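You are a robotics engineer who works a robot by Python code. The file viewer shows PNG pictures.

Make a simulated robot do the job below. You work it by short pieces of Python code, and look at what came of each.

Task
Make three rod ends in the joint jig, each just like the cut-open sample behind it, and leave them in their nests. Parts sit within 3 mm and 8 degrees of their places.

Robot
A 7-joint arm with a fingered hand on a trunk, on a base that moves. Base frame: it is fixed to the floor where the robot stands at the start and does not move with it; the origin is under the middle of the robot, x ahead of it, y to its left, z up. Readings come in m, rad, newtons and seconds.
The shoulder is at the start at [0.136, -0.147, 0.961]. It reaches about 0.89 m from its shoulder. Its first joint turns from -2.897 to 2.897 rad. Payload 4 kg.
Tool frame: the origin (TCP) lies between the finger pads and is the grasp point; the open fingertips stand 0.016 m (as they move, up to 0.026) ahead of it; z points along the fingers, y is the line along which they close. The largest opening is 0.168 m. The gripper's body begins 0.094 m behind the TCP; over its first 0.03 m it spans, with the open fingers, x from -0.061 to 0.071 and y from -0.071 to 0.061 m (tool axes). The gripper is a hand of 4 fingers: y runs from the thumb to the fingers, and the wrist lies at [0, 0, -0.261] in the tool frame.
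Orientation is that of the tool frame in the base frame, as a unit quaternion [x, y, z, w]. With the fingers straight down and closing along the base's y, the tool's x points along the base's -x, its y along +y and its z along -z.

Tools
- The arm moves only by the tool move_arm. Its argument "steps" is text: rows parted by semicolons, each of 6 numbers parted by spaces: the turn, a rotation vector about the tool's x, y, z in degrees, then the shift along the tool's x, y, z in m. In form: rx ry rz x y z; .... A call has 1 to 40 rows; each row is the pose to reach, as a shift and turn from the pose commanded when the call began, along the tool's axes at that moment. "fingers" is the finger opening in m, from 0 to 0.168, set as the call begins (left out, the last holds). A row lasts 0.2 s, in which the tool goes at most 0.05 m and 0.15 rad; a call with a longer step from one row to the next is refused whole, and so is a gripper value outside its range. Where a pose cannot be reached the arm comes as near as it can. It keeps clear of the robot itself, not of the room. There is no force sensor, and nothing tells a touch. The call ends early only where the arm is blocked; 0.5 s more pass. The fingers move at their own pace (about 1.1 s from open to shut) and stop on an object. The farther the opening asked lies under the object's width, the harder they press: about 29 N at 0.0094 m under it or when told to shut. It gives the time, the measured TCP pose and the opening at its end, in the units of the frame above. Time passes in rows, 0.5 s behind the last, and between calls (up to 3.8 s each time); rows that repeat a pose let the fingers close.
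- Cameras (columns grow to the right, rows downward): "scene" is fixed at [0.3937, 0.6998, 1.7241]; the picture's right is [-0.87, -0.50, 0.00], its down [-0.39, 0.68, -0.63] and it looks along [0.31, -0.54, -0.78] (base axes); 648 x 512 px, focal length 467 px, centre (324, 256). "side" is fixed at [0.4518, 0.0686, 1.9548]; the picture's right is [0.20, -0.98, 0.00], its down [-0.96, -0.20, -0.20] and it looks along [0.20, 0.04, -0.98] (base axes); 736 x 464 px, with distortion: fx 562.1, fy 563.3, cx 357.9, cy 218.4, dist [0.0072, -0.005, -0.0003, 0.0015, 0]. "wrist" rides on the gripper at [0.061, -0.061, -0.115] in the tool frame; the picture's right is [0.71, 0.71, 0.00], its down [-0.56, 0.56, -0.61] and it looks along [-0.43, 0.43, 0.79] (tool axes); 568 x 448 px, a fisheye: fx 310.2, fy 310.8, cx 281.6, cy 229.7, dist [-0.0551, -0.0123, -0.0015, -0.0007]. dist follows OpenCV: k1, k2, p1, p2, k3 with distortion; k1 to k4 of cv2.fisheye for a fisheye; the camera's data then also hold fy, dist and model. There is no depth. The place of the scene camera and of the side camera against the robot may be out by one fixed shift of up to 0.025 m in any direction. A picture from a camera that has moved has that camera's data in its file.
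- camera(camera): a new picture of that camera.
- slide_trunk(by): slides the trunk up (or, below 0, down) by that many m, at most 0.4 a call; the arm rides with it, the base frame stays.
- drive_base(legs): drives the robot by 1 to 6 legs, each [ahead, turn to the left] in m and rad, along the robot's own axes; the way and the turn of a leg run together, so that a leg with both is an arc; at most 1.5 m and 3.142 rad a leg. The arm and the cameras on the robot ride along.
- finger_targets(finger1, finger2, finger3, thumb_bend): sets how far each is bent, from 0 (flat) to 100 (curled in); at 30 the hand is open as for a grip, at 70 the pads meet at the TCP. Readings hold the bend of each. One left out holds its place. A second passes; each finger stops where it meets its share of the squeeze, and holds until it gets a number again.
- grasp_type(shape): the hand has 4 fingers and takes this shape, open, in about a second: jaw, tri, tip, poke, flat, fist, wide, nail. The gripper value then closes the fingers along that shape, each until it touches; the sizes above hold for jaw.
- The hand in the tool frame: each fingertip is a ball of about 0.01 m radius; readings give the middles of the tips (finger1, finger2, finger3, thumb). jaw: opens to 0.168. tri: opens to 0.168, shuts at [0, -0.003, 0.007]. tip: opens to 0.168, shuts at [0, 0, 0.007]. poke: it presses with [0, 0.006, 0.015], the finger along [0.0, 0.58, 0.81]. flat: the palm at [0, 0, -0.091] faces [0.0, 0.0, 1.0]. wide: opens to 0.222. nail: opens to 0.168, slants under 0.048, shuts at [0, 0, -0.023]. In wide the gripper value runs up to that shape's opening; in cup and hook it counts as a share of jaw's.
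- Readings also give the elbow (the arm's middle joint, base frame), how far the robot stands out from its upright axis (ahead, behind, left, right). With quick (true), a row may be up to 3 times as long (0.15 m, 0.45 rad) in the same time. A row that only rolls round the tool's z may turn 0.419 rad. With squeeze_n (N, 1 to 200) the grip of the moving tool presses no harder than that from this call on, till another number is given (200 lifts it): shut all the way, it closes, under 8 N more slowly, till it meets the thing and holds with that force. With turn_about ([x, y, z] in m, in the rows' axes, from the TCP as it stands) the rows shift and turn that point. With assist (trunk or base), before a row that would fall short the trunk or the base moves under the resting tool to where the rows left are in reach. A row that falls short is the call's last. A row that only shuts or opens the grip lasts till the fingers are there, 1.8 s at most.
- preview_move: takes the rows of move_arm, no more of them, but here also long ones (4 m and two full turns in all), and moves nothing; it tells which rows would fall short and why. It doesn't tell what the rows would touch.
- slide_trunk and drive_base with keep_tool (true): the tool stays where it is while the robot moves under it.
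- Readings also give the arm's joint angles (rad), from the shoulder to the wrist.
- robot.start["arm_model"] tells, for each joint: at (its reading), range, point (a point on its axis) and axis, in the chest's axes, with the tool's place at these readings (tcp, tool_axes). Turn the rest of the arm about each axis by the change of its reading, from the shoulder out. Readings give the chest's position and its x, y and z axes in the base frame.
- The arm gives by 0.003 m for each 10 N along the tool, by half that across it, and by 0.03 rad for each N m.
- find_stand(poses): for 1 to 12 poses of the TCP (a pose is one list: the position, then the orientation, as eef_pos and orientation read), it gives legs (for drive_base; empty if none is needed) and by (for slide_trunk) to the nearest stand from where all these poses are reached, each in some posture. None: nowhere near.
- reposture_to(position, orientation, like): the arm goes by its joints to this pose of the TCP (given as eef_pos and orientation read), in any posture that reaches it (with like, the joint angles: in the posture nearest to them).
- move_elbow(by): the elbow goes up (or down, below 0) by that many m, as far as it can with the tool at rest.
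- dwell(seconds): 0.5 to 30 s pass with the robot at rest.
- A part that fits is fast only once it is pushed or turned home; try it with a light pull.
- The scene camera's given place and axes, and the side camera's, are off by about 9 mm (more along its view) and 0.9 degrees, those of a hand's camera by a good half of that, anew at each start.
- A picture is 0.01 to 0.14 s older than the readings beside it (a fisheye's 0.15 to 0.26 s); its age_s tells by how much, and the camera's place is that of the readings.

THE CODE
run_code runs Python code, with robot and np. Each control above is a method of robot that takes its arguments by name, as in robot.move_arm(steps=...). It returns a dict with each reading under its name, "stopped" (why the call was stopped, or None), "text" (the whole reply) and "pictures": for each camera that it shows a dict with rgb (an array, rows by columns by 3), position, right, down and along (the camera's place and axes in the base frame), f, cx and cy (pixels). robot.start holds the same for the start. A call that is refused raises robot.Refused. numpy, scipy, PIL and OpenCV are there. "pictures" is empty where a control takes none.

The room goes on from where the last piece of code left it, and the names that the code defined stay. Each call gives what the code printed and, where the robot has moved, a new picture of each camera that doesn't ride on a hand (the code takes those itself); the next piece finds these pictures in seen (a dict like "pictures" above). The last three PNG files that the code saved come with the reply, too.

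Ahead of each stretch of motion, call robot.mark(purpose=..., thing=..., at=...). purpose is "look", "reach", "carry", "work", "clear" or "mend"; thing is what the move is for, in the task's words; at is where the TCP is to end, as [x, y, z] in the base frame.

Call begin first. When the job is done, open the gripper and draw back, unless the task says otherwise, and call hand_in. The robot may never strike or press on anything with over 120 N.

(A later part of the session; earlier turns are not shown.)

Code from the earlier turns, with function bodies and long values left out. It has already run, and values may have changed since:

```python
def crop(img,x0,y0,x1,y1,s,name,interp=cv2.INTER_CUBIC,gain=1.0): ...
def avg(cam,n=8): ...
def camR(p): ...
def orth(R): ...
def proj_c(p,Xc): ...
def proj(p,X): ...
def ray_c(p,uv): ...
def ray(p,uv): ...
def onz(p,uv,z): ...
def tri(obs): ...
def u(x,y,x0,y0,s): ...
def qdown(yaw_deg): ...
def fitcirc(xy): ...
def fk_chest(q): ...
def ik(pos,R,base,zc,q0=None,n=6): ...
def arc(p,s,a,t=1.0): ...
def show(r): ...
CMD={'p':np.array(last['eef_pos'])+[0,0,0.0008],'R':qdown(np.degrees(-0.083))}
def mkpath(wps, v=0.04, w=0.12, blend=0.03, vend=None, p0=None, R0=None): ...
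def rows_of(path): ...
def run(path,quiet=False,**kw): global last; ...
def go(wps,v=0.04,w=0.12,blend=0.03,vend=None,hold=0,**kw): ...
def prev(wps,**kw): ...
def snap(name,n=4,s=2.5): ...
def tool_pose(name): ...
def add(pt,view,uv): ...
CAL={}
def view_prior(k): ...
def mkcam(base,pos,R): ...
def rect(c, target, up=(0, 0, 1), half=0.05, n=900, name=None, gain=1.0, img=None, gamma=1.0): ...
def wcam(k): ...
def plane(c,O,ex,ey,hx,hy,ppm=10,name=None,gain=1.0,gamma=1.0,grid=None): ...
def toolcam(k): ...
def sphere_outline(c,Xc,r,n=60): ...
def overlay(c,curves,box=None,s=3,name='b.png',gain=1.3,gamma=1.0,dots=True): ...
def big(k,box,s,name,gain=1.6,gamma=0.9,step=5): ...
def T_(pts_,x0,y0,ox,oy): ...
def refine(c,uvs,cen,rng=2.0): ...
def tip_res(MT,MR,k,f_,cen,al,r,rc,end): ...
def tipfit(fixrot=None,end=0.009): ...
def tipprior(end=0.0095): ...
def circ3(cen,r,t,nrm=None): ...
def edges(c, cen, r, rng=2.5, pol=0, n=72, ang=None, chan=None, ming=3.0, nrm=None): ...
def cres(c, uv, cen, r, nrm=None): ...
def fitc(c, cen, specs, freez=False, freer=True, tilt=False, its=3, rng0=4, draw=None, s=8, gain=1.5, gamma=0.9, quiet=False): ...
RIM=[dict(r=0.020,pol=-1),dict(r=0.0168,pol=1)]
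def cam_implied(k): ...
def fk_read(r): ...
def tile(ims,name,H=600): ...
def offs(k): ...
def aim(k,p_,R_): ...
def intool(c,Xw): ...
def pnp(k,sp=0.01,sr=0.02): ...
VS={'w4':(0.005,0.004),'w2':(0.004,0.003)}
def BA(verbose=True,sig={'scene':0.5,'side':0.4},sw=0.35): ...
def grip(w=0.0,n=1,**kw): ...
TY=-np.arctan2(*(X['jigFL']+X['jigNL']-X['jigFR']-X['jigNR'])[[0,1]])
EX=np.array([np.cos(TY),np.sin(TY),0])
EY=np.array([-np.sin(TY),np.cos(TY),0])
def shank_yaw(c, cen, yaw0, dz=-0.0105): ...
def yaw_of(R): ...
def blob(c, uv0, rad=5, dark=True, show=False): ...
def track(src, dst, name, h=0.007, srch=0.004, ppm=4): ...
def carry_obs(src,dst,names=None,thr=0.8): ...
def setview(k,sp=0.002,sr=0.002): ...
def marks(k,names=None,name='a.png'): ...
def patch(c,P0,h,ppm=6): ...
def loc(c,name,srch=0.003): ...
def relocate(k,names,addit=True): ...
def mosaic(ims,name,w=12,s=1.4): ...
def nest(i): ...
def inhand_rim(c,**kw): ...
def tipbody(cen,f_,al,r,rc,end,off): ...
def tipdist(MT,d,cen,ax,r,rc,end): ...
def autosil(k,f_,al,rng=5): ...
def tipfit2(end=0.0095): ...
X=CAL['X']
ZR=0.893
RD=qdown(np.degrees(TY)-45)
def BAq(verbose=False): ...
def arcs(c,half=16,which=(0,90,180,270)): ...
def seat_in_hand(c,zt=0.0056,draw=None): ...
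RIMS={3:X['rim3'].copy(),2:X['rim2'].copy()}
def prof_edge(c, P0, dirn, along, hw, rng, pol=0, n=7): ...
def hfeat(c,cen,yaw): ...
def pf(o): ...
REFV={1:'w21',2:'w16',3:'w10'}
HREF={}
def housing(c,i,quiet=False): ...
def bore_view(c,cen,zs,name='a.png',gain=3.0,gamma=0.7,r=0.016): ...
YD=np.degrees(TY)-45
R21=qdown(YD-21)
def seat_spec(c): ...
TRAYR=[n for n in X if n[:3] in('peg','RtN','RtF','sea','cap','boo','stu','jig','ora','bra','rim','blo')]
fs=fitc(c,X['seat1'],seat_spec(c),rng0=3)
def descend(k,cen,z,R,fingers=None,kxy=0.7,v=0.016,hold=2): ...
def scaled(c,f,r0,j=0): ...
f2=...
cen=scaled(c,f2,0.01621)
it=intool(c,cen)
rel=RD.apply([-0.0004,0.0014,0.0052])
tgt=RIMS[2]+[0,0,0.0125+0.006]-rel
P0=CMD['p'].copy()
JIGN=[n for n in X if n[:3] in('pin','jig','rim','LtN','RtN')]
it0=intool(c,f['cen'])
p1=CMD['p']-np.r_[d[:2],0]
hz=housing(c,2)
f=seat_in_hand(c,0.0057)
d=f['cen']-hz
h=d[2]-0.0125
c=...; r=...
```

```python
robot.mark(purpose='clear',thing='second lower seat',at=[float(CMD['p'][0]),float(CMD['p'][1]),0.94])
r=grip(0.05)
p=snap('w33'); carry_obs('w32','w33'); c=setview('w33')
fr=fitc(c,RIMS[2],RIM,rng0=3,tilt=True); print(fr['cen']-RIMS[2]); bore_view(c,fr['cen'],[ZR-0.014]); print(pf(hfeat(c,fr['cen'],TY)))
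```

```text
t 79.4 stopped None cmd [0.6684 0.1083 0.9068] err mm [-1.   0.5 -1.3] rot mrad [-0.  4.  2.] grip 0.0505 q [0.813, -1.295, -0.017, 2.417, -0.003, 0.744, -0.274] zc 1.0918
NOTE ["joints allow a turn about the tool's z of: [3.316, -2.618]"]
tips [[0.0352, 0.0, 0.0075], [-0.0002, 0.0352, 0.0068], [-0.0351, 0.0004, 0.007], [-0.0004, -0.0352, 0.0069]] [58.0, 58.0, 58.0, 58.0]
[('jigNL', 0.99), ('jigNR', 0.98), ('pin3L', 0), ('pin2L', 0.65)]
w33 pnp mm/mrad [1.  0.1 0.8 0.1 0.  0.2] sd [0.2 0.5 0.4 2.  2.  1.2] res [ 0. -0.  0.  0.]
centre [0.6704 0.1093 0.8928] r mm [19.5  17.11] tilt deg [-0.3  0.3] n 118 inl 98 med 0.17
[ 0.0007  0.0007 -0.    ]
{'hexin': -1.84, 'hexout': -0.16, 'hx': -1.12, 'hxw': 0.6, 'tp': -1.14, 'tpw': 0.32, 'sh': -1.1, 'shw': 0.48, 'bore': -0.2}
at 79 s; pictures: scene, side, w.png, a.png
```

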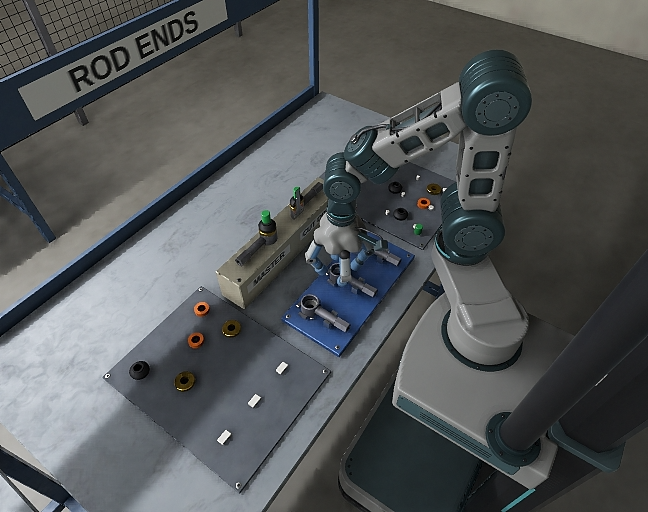

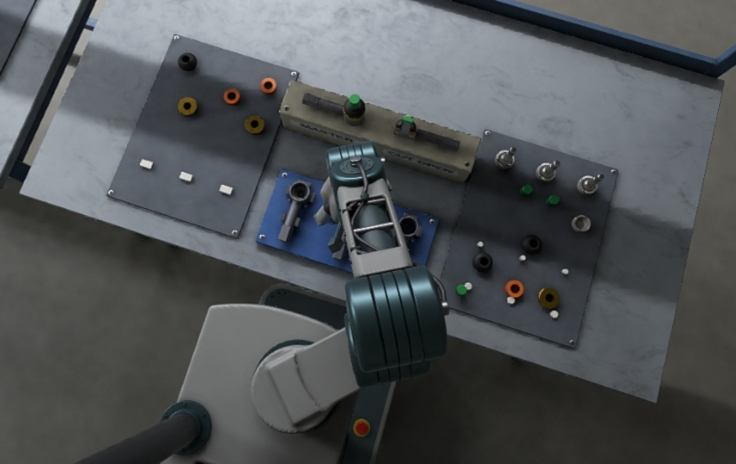

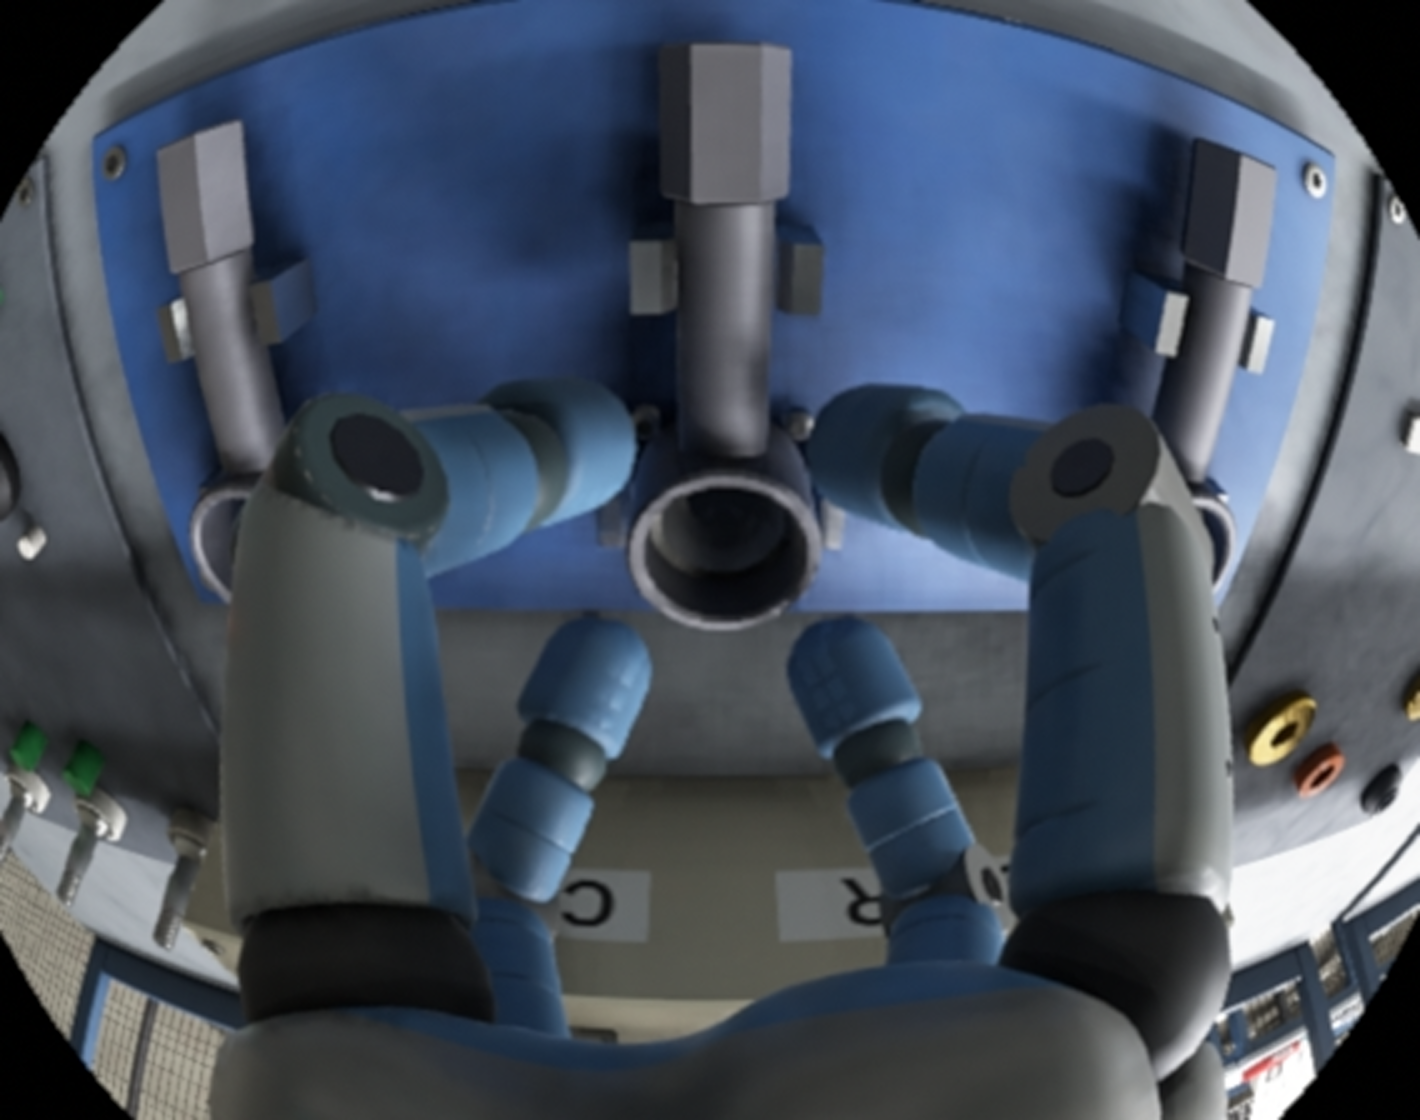

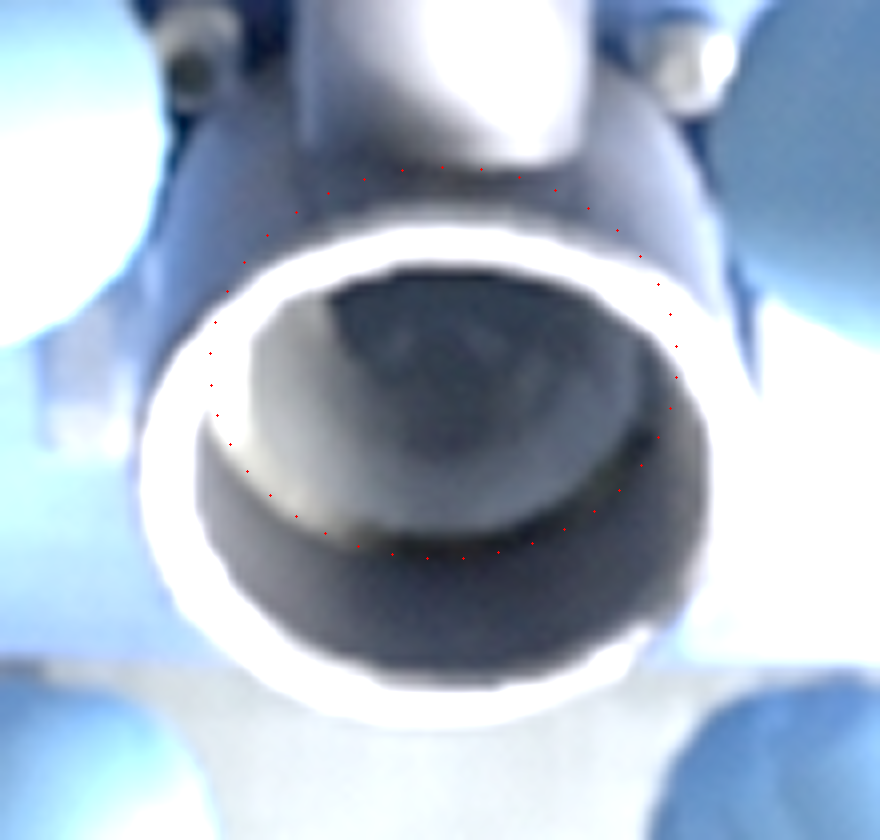

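```python
ZR=0.8933
def refresh(i,k):
    c=CAL['C'][k]; RIMS[i]=fitc(c,np.r_[RIMS[i][:2],ZR],RIM,rng0=3)['cen']; HREF[i]=hfeat(c,RIMS[i],TY); REFV[i]=k; print(i,pf(HREF[i]))
add('jigFL','w27',u(888,584,0,0,2.5)); add('pin3L','w27',u(65,466,0,0,2.5)); setview('w27')
refresh(1,'w27'); refresh(2,'w33'); refresh(3,'w10')
def housing(c,i,quiet=False):
    o=hfeat(c,RIMS[i],TY); R_=HREF[i]
    dx=np.mean([o['hexin']-R_['hexin'],o['hexout']-R_['hexout']]); ly=np.mean([o['hx']-R_['hx'],o['tp']-R_['tp']]); ls=o['sh']-R_['sh']
    dy=(ls+ly)/2+0.3*(ls-ly) if abs(o['shw']-0.0008)<0.0006 else ly
    if not quiet: print('housing',pf(o),'dx,dy',round(dx*1000,2),round(dy*1000,2))
    return RIMS[i]+dx*EX+dy*EY
tgt=np.r_[X['seat3'][:2],0.913]
robot.mark(purpose='reach',thing='third lower seat',at=[float(tgt[0]),float(tgt[1]),0.8735])
r=go([(CMD['p']+[0,0,0.035],None),(np.array([0.675,-0.12,0.945]),RD),(tgt+[-0.005,0.012,0.024],RD),(tgt,RD)],blend=0.03,vend=0.005,hold=2,fingers=0.048)
p=snap('w34'); c=wcam('w34')
fs=fitc(c,X['seat3'],seat_spec(c),rng0=5,its=4,draw='a.png',gain=1.2); print(fs['cen']-X['seat3'])
marks('w34',names=TRAYR,name='b.png')
if np.linalg.norm(fs['cen']-X['seat3'])<0.003:
    r=descend('w34',fs['cen'],0.8735,RD)
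    p=snap('w35'); c=wcam('w35')
    def seat_open(c,cen):
        y=np.degrees(yaw_of(c['tool'][1]))+45
        f2=fitc(c,cen,[dict(r=0.01621,pol=-1,ang=[(y-100,y+100),(y+150,y+210)])],rng0=4,draw='a.png',gain=1.3); return intool(c,scaled(c,f2,0.01621))
    it=seat_open(c,fs['cen'])
    if np.hypot(*it[:2])<0.003 and it[2]<0.0075:
        r=grip(0.0,squeeze_n=10)
        p=snap('w36'); c=wcam('w36'); f=seat_in_hand(c,it[2]-0.0004)
```

```text
w27 pnp mm/mrad [-0.4 -0.4  0.5  1.9 -0.  -1.1] sd [0.2 0.2 0.3 1.5 1.9 1. ] res [-0.2  0.3 -0.1  0.2  0.3 -0.4  0.1 -0.3]
centre [0.6826 0.2175 0.8933] r mm [19.31 17.07] tilt deg [-0.  0.] n 114 inl 100 med 0.17
1 {'hexin': -1.48, 'hexout': 0.28, 'hx': -0.02, 'hxw': 0.48, 'tp': -0.08, 'tpw': 0.28, 'sh': -0.54, 'shw': 0.56, 'bore': -0.28}
centre [0.67   0.1093 0.8933] r mm [19.38 16.99] tilt deg [-0.  0.] n 116 inl 94 med 0.18
2 {'hexin': -1.56, 'hexout': 0.28, 'hx': -1.12, 'hxw': 0.52, 'tp': -1.14, 'tpw': 0.24, 'sh': -1.06, 'shw': 0.4, 'bore': -0.12}
centre [ 0.6578 -0.0003  0.8933] r mm [19.35 16.93] tilt deg [-0.  0.] n 127 inl 103 med 0.18
3 {'hexin': -1.08, 'hexout': 0.72, 'hx': -0.3, 'hxw': 0.32, 'tp': -0.32, 'tpw': 0.2, 'sh': -0.48, 'shw': 0.76, 'bore': -0.24}
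t 83.5 stopped None cmd [ 0.7373 -0.331   0.913 ] err mm [ 0.2 -0.7  0.1] rot mrad [2. 4. 2.] grip 0.0477 q [1.194, -0.557, 0.717, 1.306, 0.0, 1.124, -1.398] zc 1.0922
NOTE ["joints allow a turn about the tool's z of: [4.538, -1.571]"]
centre [ 0.7386 -0.3334  0.868 ] r mm [16.41 13.22] tilt deg [ 0. -0.] n 42 inl 42 med 0.09
[ 0.0013 -0.0024  0.    ]
t 85.1 stopped None cmd [ 0.7382 -0.333   0.8735] err mm [ 0.2 -0.3  0.2] rot mrad [-1.  3.  2.] grip 0.0477 q [1.192, -0.552, 0.785, 1.326, -0.002, 1.031, -1.4] zc 1.0922
NOTE ["joints allow a turn about the tool's z of: [4.538, -1.571]"]
centre [ 0.7381 -0.3328  0.868 ] r mm [16.3] tilt deg [0. 0.] n 52 inl 52 med 0.09
by size: in tool [ 1.1 -0.5  5.3]
t 85.9 stopped None cmd [ 0.7382 -0.333   0.8735] err mm [ 0.1 -0.1  0.3] rot mrad [2. 4. 2.] grip 0.0308 q [1.192, -0.552, 0.785, 1.326, 0.0, 1.031, -1.4] zc 1.0922
NOTE ["joints allow a turn about the tool's z of: [4.538, -1.571]"]
tips [[0.0251, 0.0006, 0.0066], [-0.0007, 0.0247, 0.0065], [-0.0265, 0.0001, 0.0072], [0.0005, -0.024, 0.0068]] [63.0, 63.0, 62.0, 63.0]
centre [ 0.7373 -0.3327  0.8692] r mm [16.17 13.18] tilt deg [0. 0.] n 36 inl 35 med 0.15
seat in tool [ 1.14 -0.8   4.86]
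at 86 s; pictures: scene, side, b.png, a.png, w.png
```

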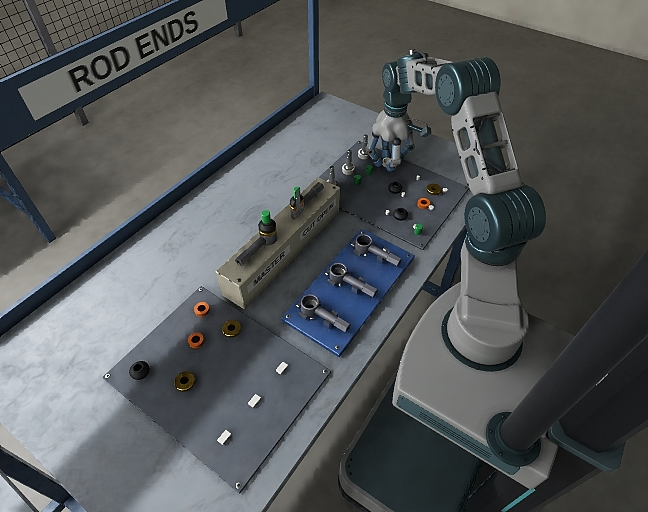

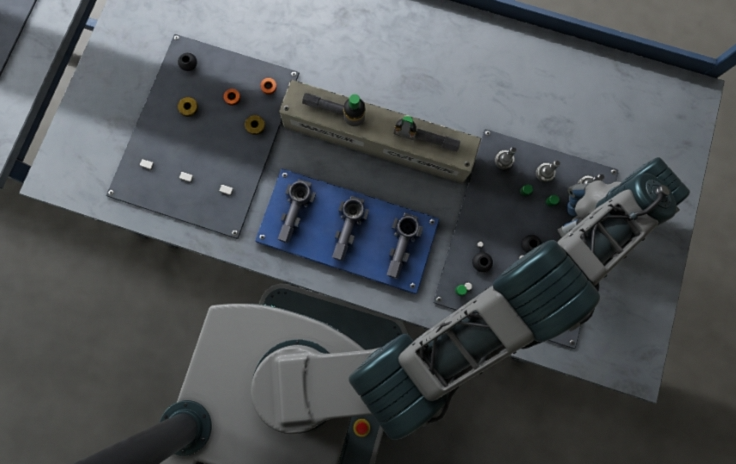

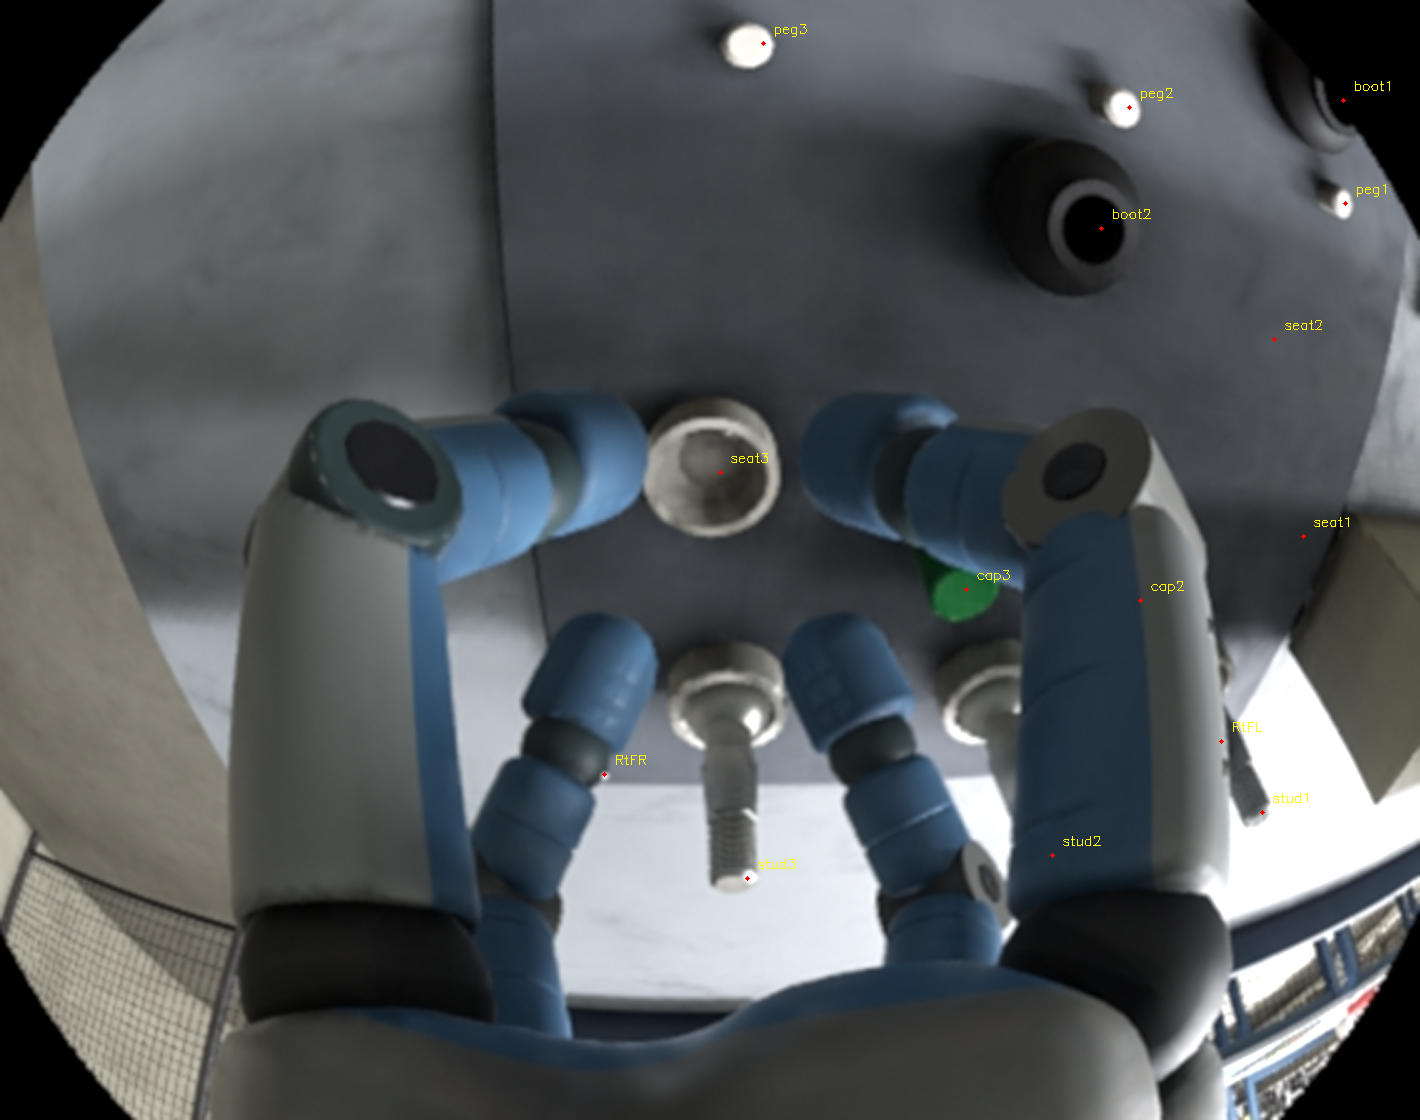

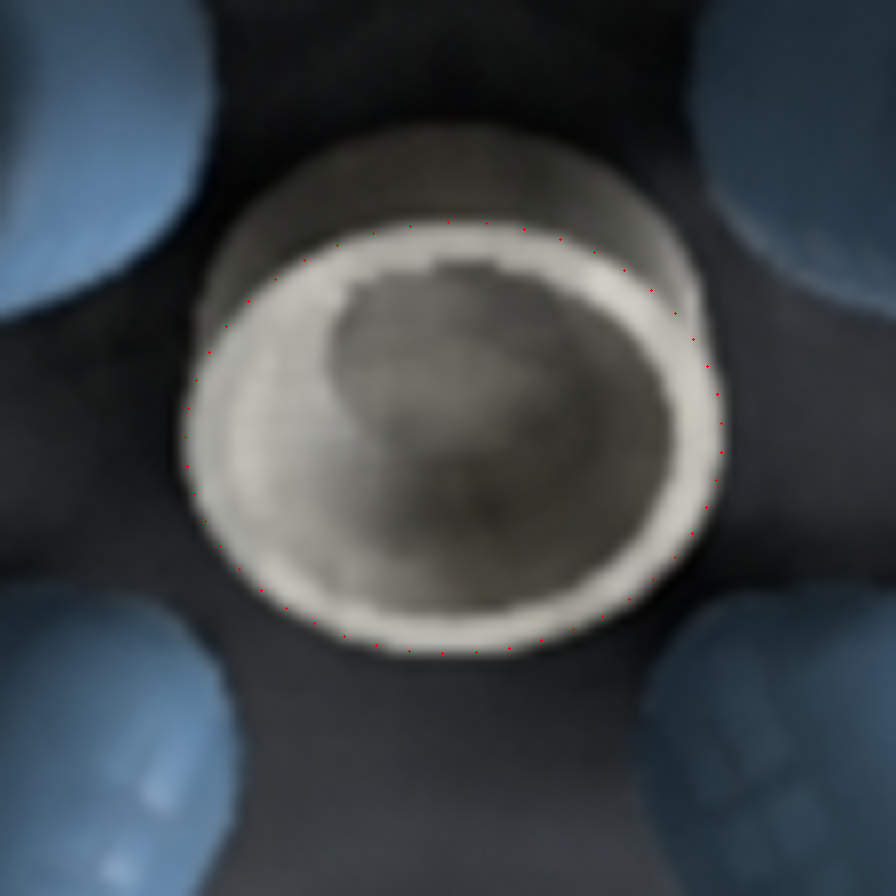

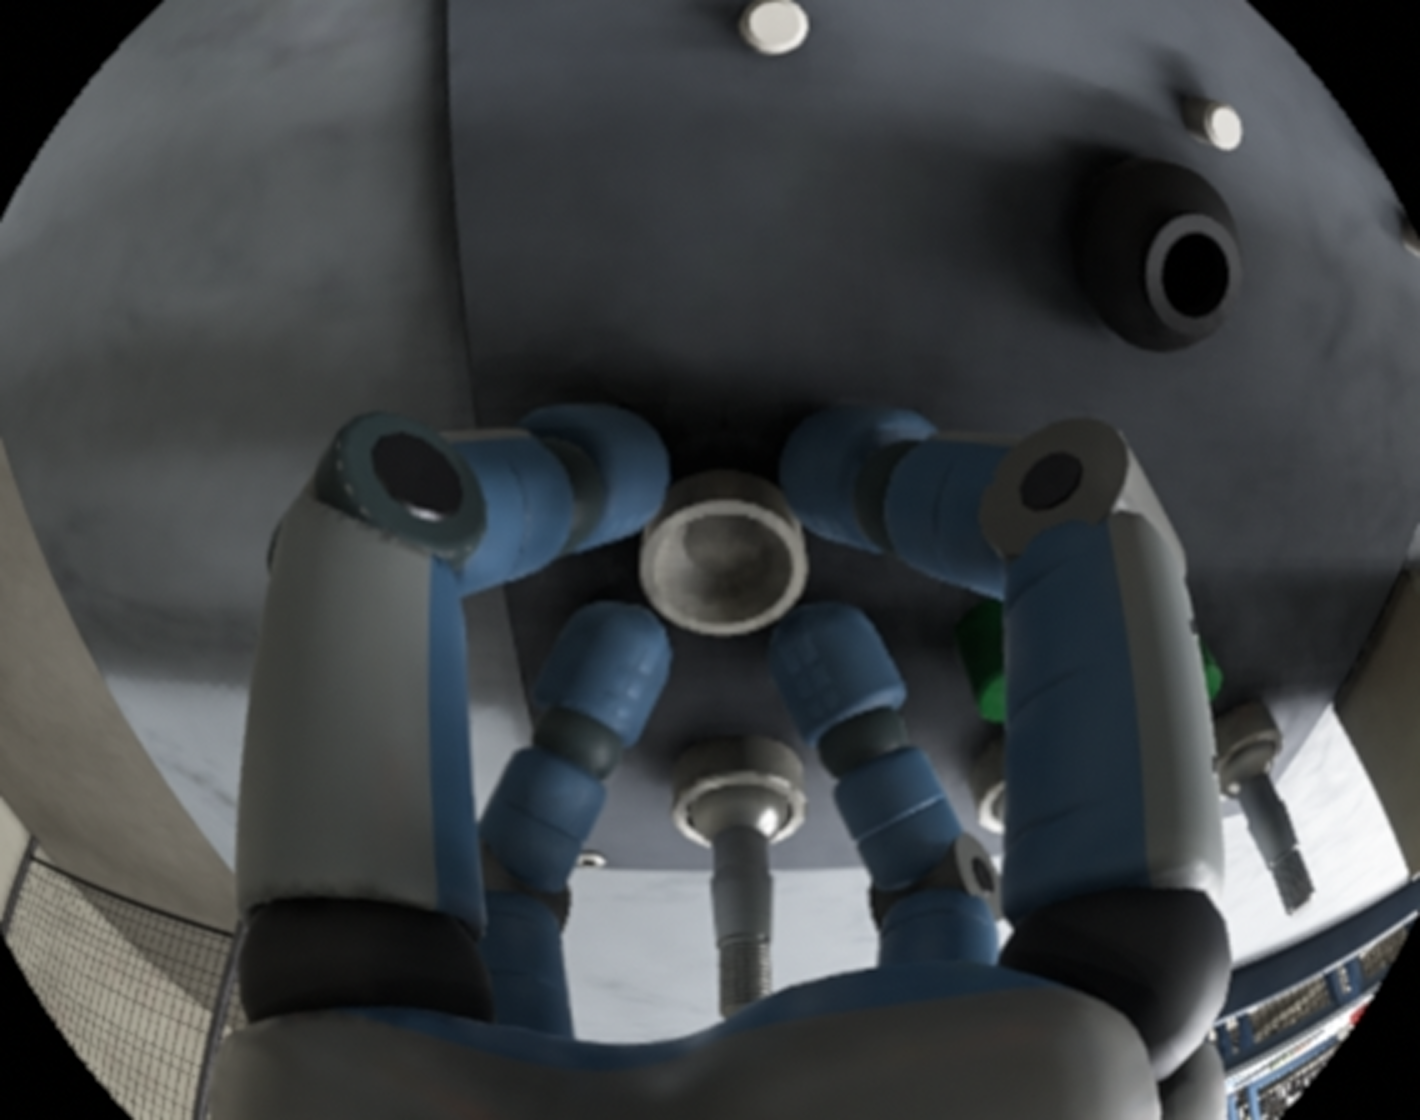

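```python
add('seat3','w34',proj(wcam('w34'),fs['cen'])[0])
for k,xy in {'peg3':(749,45),'peg2':(1124,108),'peg1':(1343,204),'boot2':(1094,229),'cap3':(962,595),'stud3':(734,881),'stud1':(1256,817)}.items(): add(k,'w34',u(*xy,0,0,2.5))
VS['w34']=(0.002,0.002)
rel=RD.apply([0.0003,0.0008,0.0050])
tgt=RIMS[3]+[0,0,0.0125+0.006]-rel
robot.mark(purpose='carry',thing='third lower seat',at=[float(x) for x in RIMS[3]+[0,0,0.016]])
P0=CMD['p'].copy()
path=[(P0,CMD['R'])]*2+mkpath([(np.r_[P0[:2],0.925],None),(np.array([0.69,-0.2,0.942]),RD),(tgt+[0,-0.005,0.022],RD),(tgt,RD)],blend=0.025,vend=0.005); path+=[path[-1]]*3
r=run(path); print(r['fingertips'])
p=snap('w37'); carry_obs('w7','w37',['jigNR','RtNL','pin2L','pin3R']); carry_obs('w10','w37',['jigFR']); c=setview('w37'); f=seat_in_hand(c,0.005,draw='a.png'); marks('w37',names=JIGN,name='w.png')
hz=housing(c,3); d=f['cen']-hz; print('seat-rim',d@EX,d@EY,d[2]-0.0125)
```

```text
t 90.2 stopped None cmd [ 0.6574 -0.0011  0.9168] err mm [-1.2 -0.3 -0.1] rot mrad [-0.  4.  2.] grip 0.0284 q [1.068, -1.19, -0.033, 2.386, -0.003, 0.791, -0.637] zc 1.0917
NOTE ["joints allow a turn about the tool's z of: [3.665, -2.269]"]
[[0.0224, 0.0002, 0.0056], [0.0001, 0.0233, 0.0058], [-0.0212, -0.0008, 0.0061], [-0.0002, -0.0216, 0.0056]]
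[('jigNR', 0.98), ('RtNL', 0.96), ('pin2L', 0), ('pin3R', 0.54)]
[('jigFR', 0.4)]
w37 pnp mm/mrad [ 0.3  0.1 -0.3  0.  -0.  -0. ] sd [0.3 0.4 1.  2.  2.  1.9] res [-0.  0.  0. -0.]
centre [ 0.658  -0.0014  0.9118] r mm [16.2  13.28] tilt deg [-0.  0.] n 36 inl 35 med 0.11
seat in tool [-0.59  0.93  4.99]
housing {'hexin': -0.96, 'hexout': 0.96, 'hx': -0.34, 'hxw': 0.48, 'tp': -0.38, 'tpw': 0.24, 'sh': -0.58, 'shw': 0.64, 'bore': 0.04} dx,dy 0.18 -0.09
seat-rim 0.0001689565991947799 -0.0009850427590184475 0.005971761780380457
at 90 s; pictures: scene, side, a.png, w.png
```

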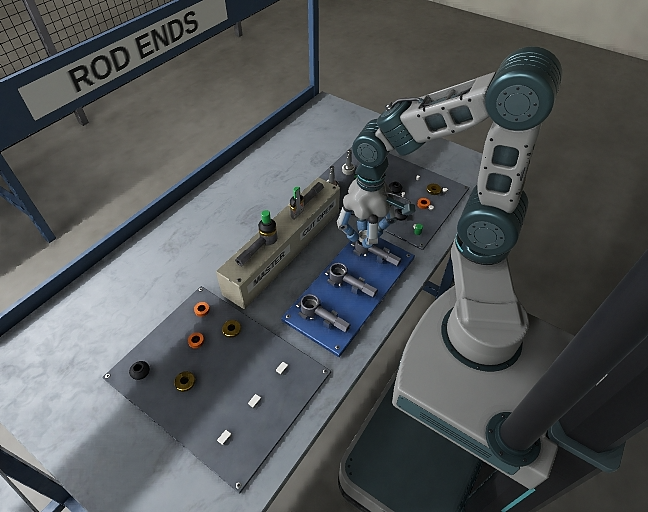

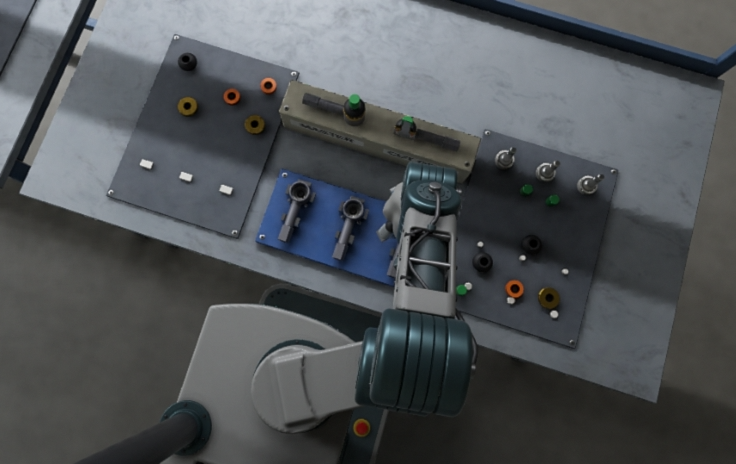

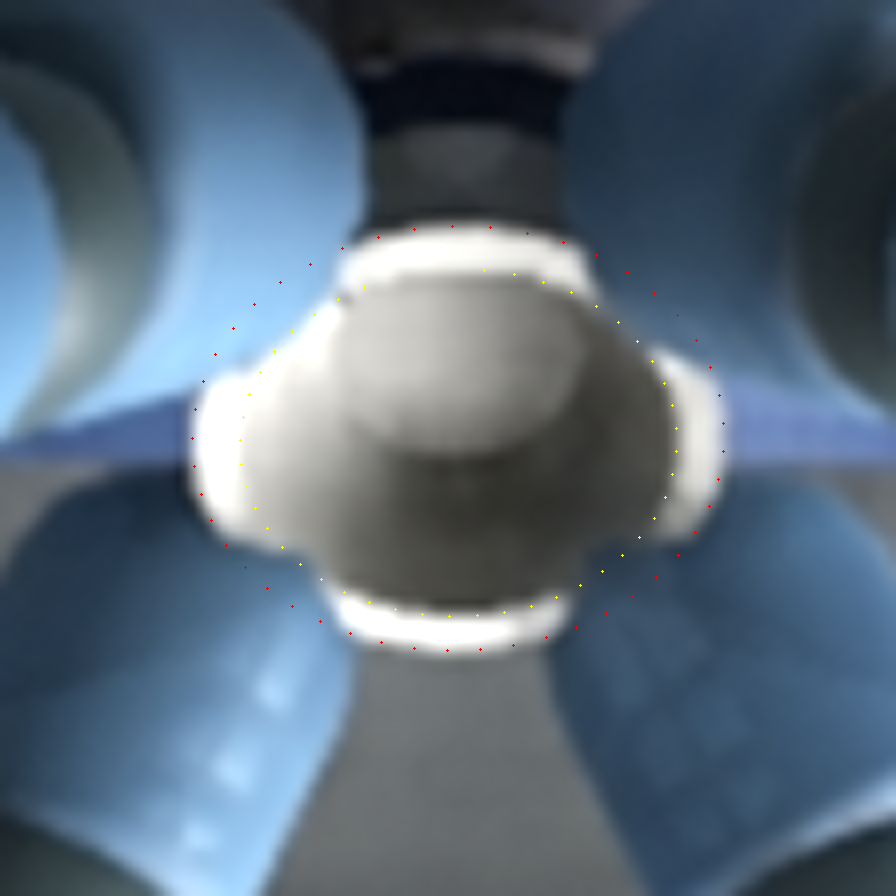

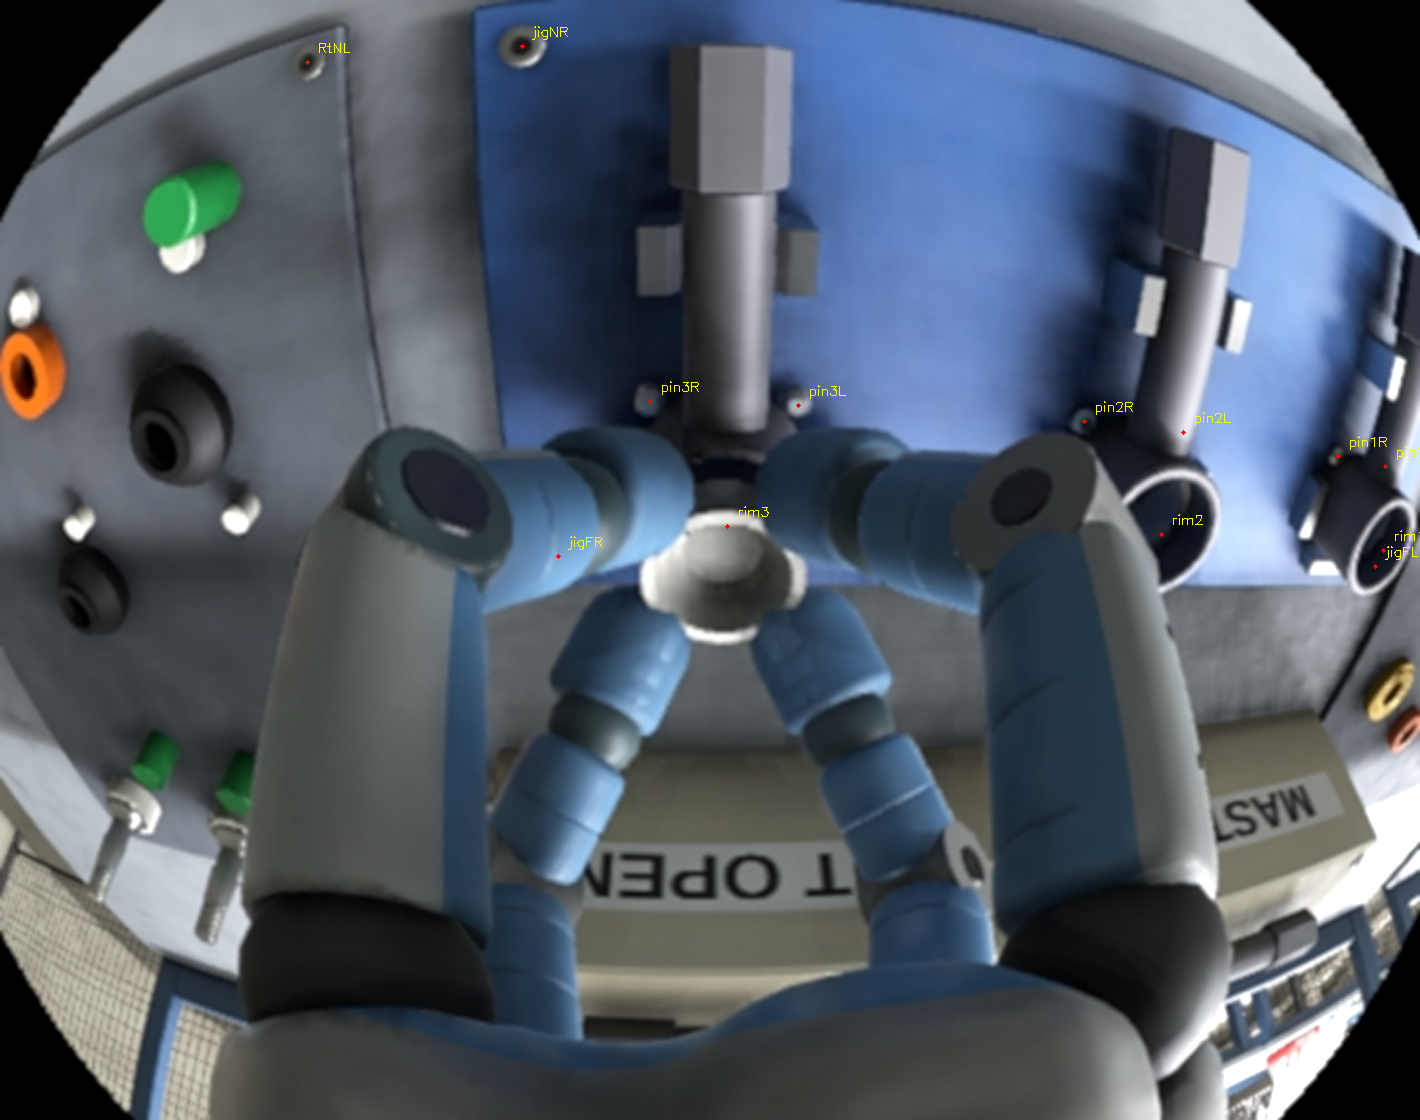

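```python
for k,xy in {'pin3R':(648,400),'pin3L':(798,404),'pin2R':(1083,421),'peg1':(236,517),'peg2':(75,525),'boot1':(159,441),'cap1':(168,212),'orange1':(22,376),'stud2':(207,939),'stud3':(96,896)}.items(): add(k,'w37',u(*xy,0,0,2.5))
c=setview('w37'); f=seat_in_hand(c,0.0047); hz=housing(c,3); d=f['cen']-hz; h=d[2]-0.0125; print('seat-rim',d@EX,d@EY,h); it0=intool(c,f['cen'])
p1=CMD['p']-0.75*np.r_[d[:2],0]
r=go([(p1+[0,0,-0.003],None),(p1+[0,0,-h-0.004],None)],v=0.004,blend=0.002,vend=0.0015,hold=2)
p=snap('w38'); carry_obs('w37','w38',['jigNR','RtNL','pin2R','peg1','peg2','boot1','cap1']); c=setview('w38')
hz=housing(c,3); f=seat_in_hand(c,0.0047); d=f['cen']-hz; h=d[2]-0.0125; print('seat-rim',d@EX,d@EY,h,'tool-cmd',c['tool'][0]-CMD['p'])
if h<-0.002 and np.hypot(*d[:2])<0.0013 and np.linalg.norm(intool(c,f['cen'])-it0)<0.0009:
    robot.mark(purpose='clear',thing='third lower seat',at=[float(CMD['p'][0]),float(CMD['p'][1]),0.94])
    r=grip(0.05)
    p=snap('w39'); carry_obs('w38','w39',['jigNR','RtNL','peg1','peg2','boot1','cap1']); c=setview('w39')
    fr=fitc(c,RIMS[3],RIM,rng0=3,tilt=True); print(fr['cen']-RIMS[3]); bore_view(c,fr['cen'],[ZR-0.0145])
```

```text
w37 pnp mm/mrad [ 0.6  0.5  0.1 -0.5  1.   2.2] sd [0.2 0.1 0.2 1.2 1.5 0.8] res [-0.2 -0.4  0.2 -0.6  0.9 -0.3  0.5 -0.5  0.5 -0.2 -0.2 -0.9 -0.4  0.8 -0.2  0.5 -0.6  1.9  0.5 -0.2 -0.6 -0.1 -0.1 -0.2]
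centre [ 0.6582 -0.001   0.9125] r mm [16.16 13.24] tilt deg [-0.  0.] n 36 inl 34 med 0.13
seat in tool [-0.44  0.76  4.69]
housing {'hexin': -0.64, 'hexout': 1.2, 'hx': -0.08, 'hxw': 0.52, 'tp': -0.12, 'tpw': 0.28, 'sh': -0.22, 'shw': 0.64, 'bore': 0.44} dx,dy 0.46 0.25
seat-rim -4.951958687613807e-05 -0.0008765963097269845 0.006688751695659367
t 91.7 stopped None cmd [ 0.6575 -0.0004  0.9061] err mm [ 0.2 -1.4  1.5] rot mrad [-1.  3.  2.] grip 0.0281 q [1.063, -1.189, -0.009, 2.4, -0.003, 0.752, -0.632] zc 1.0917
NOTE ["joints allow a turn about the tool's z of: [3.665, -2.269]"]
[('jigNR', 0.98), ('RtNL', 0.97), ('pin2R', 0.83), ('peg1', 1.0), ('peg2', 0.99), ('boot1', 0.99), ('cap1', 0.98)]
w38 pnp mm/mrad [-0.1  1.3  0.8 -2.4 -1.4  1.6] sd [0.2 0.2 0.2 1.4 1.8 1. ] res [-0.4 -0.4  0.1 -0.6  1.1 -0.5 -0.2  0.4  0.3 -0.1 -0.4  1.5 -0.4 -0.1]
housing {'hexin': -0.44, 'hexout': 1.16, 'hx': 0.08, 'hxw': 0.52, 'tp': 0.16, 'tpw': 0.2, 'sh': -0.04, 'shw': 1.0, 'bore': -1.52} dx,dy 0.54 0.44
centre [0.6585 0.0005 0.9038] r mm [16.29 13.5 ] tilt deg [-0. -0.] n 36 inl 31 med 0.20
seat in tool [-0.51  0.7   4.7 ]
seat-rim 7.514522764913615e-05 0.0004659961608973732 -0.0020363035556635774 tool-cmd [0.0002 0.0009 0.0024]
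t 92.7 stopped None cmd [ 0.6575 -0.0004  0.9061] err mm [-0.5  1.3  0.5] rot mrad [-0.  4.  2.] grip 0.0521 q [1.061, -1.189, -0.005, 2.4, -0.003, 0.749, -0.632] zc 1.0917
NOTE ["joints allow a turn about the tool's z of: [3.665, -2.269]"]
tips [[0.0341, -0.0002, 0.0058], [-0.0003, 0.0339, 0.0067], [-0.0346, -0.0003, 0.0056], [0.0003, -0.0348, 0.006]] [58.0, 58.0, 58.0, 57.0]
[('jigNR', 0.98), ('RtNL', 0.98), ('peg1', 0.99), ('peg2', 0.99), ('boot1', 0.99), ('cap1', 0.98)]
w39 pnp mm/mrad [ 1.   0.5  0.8 -0.1 -1.6  0.8] sd [0.2 0.2 0.4 1.9 1.8 1.3] res [-0.7 -0.1  0.2 -0.5  1.2 -0.3 -0.3  0.2  0.2 -0.3 -0.4  1.2]
centre [0.6594 0.0006 0.8933] r mm [19.44 17.15] tilt deg [-0. -0.] n 114 inl 92 med 0.17
[ 0.0015  0.0009 -0.    ]
at 93 s; pictures: scene, side, w.png, a.png
```

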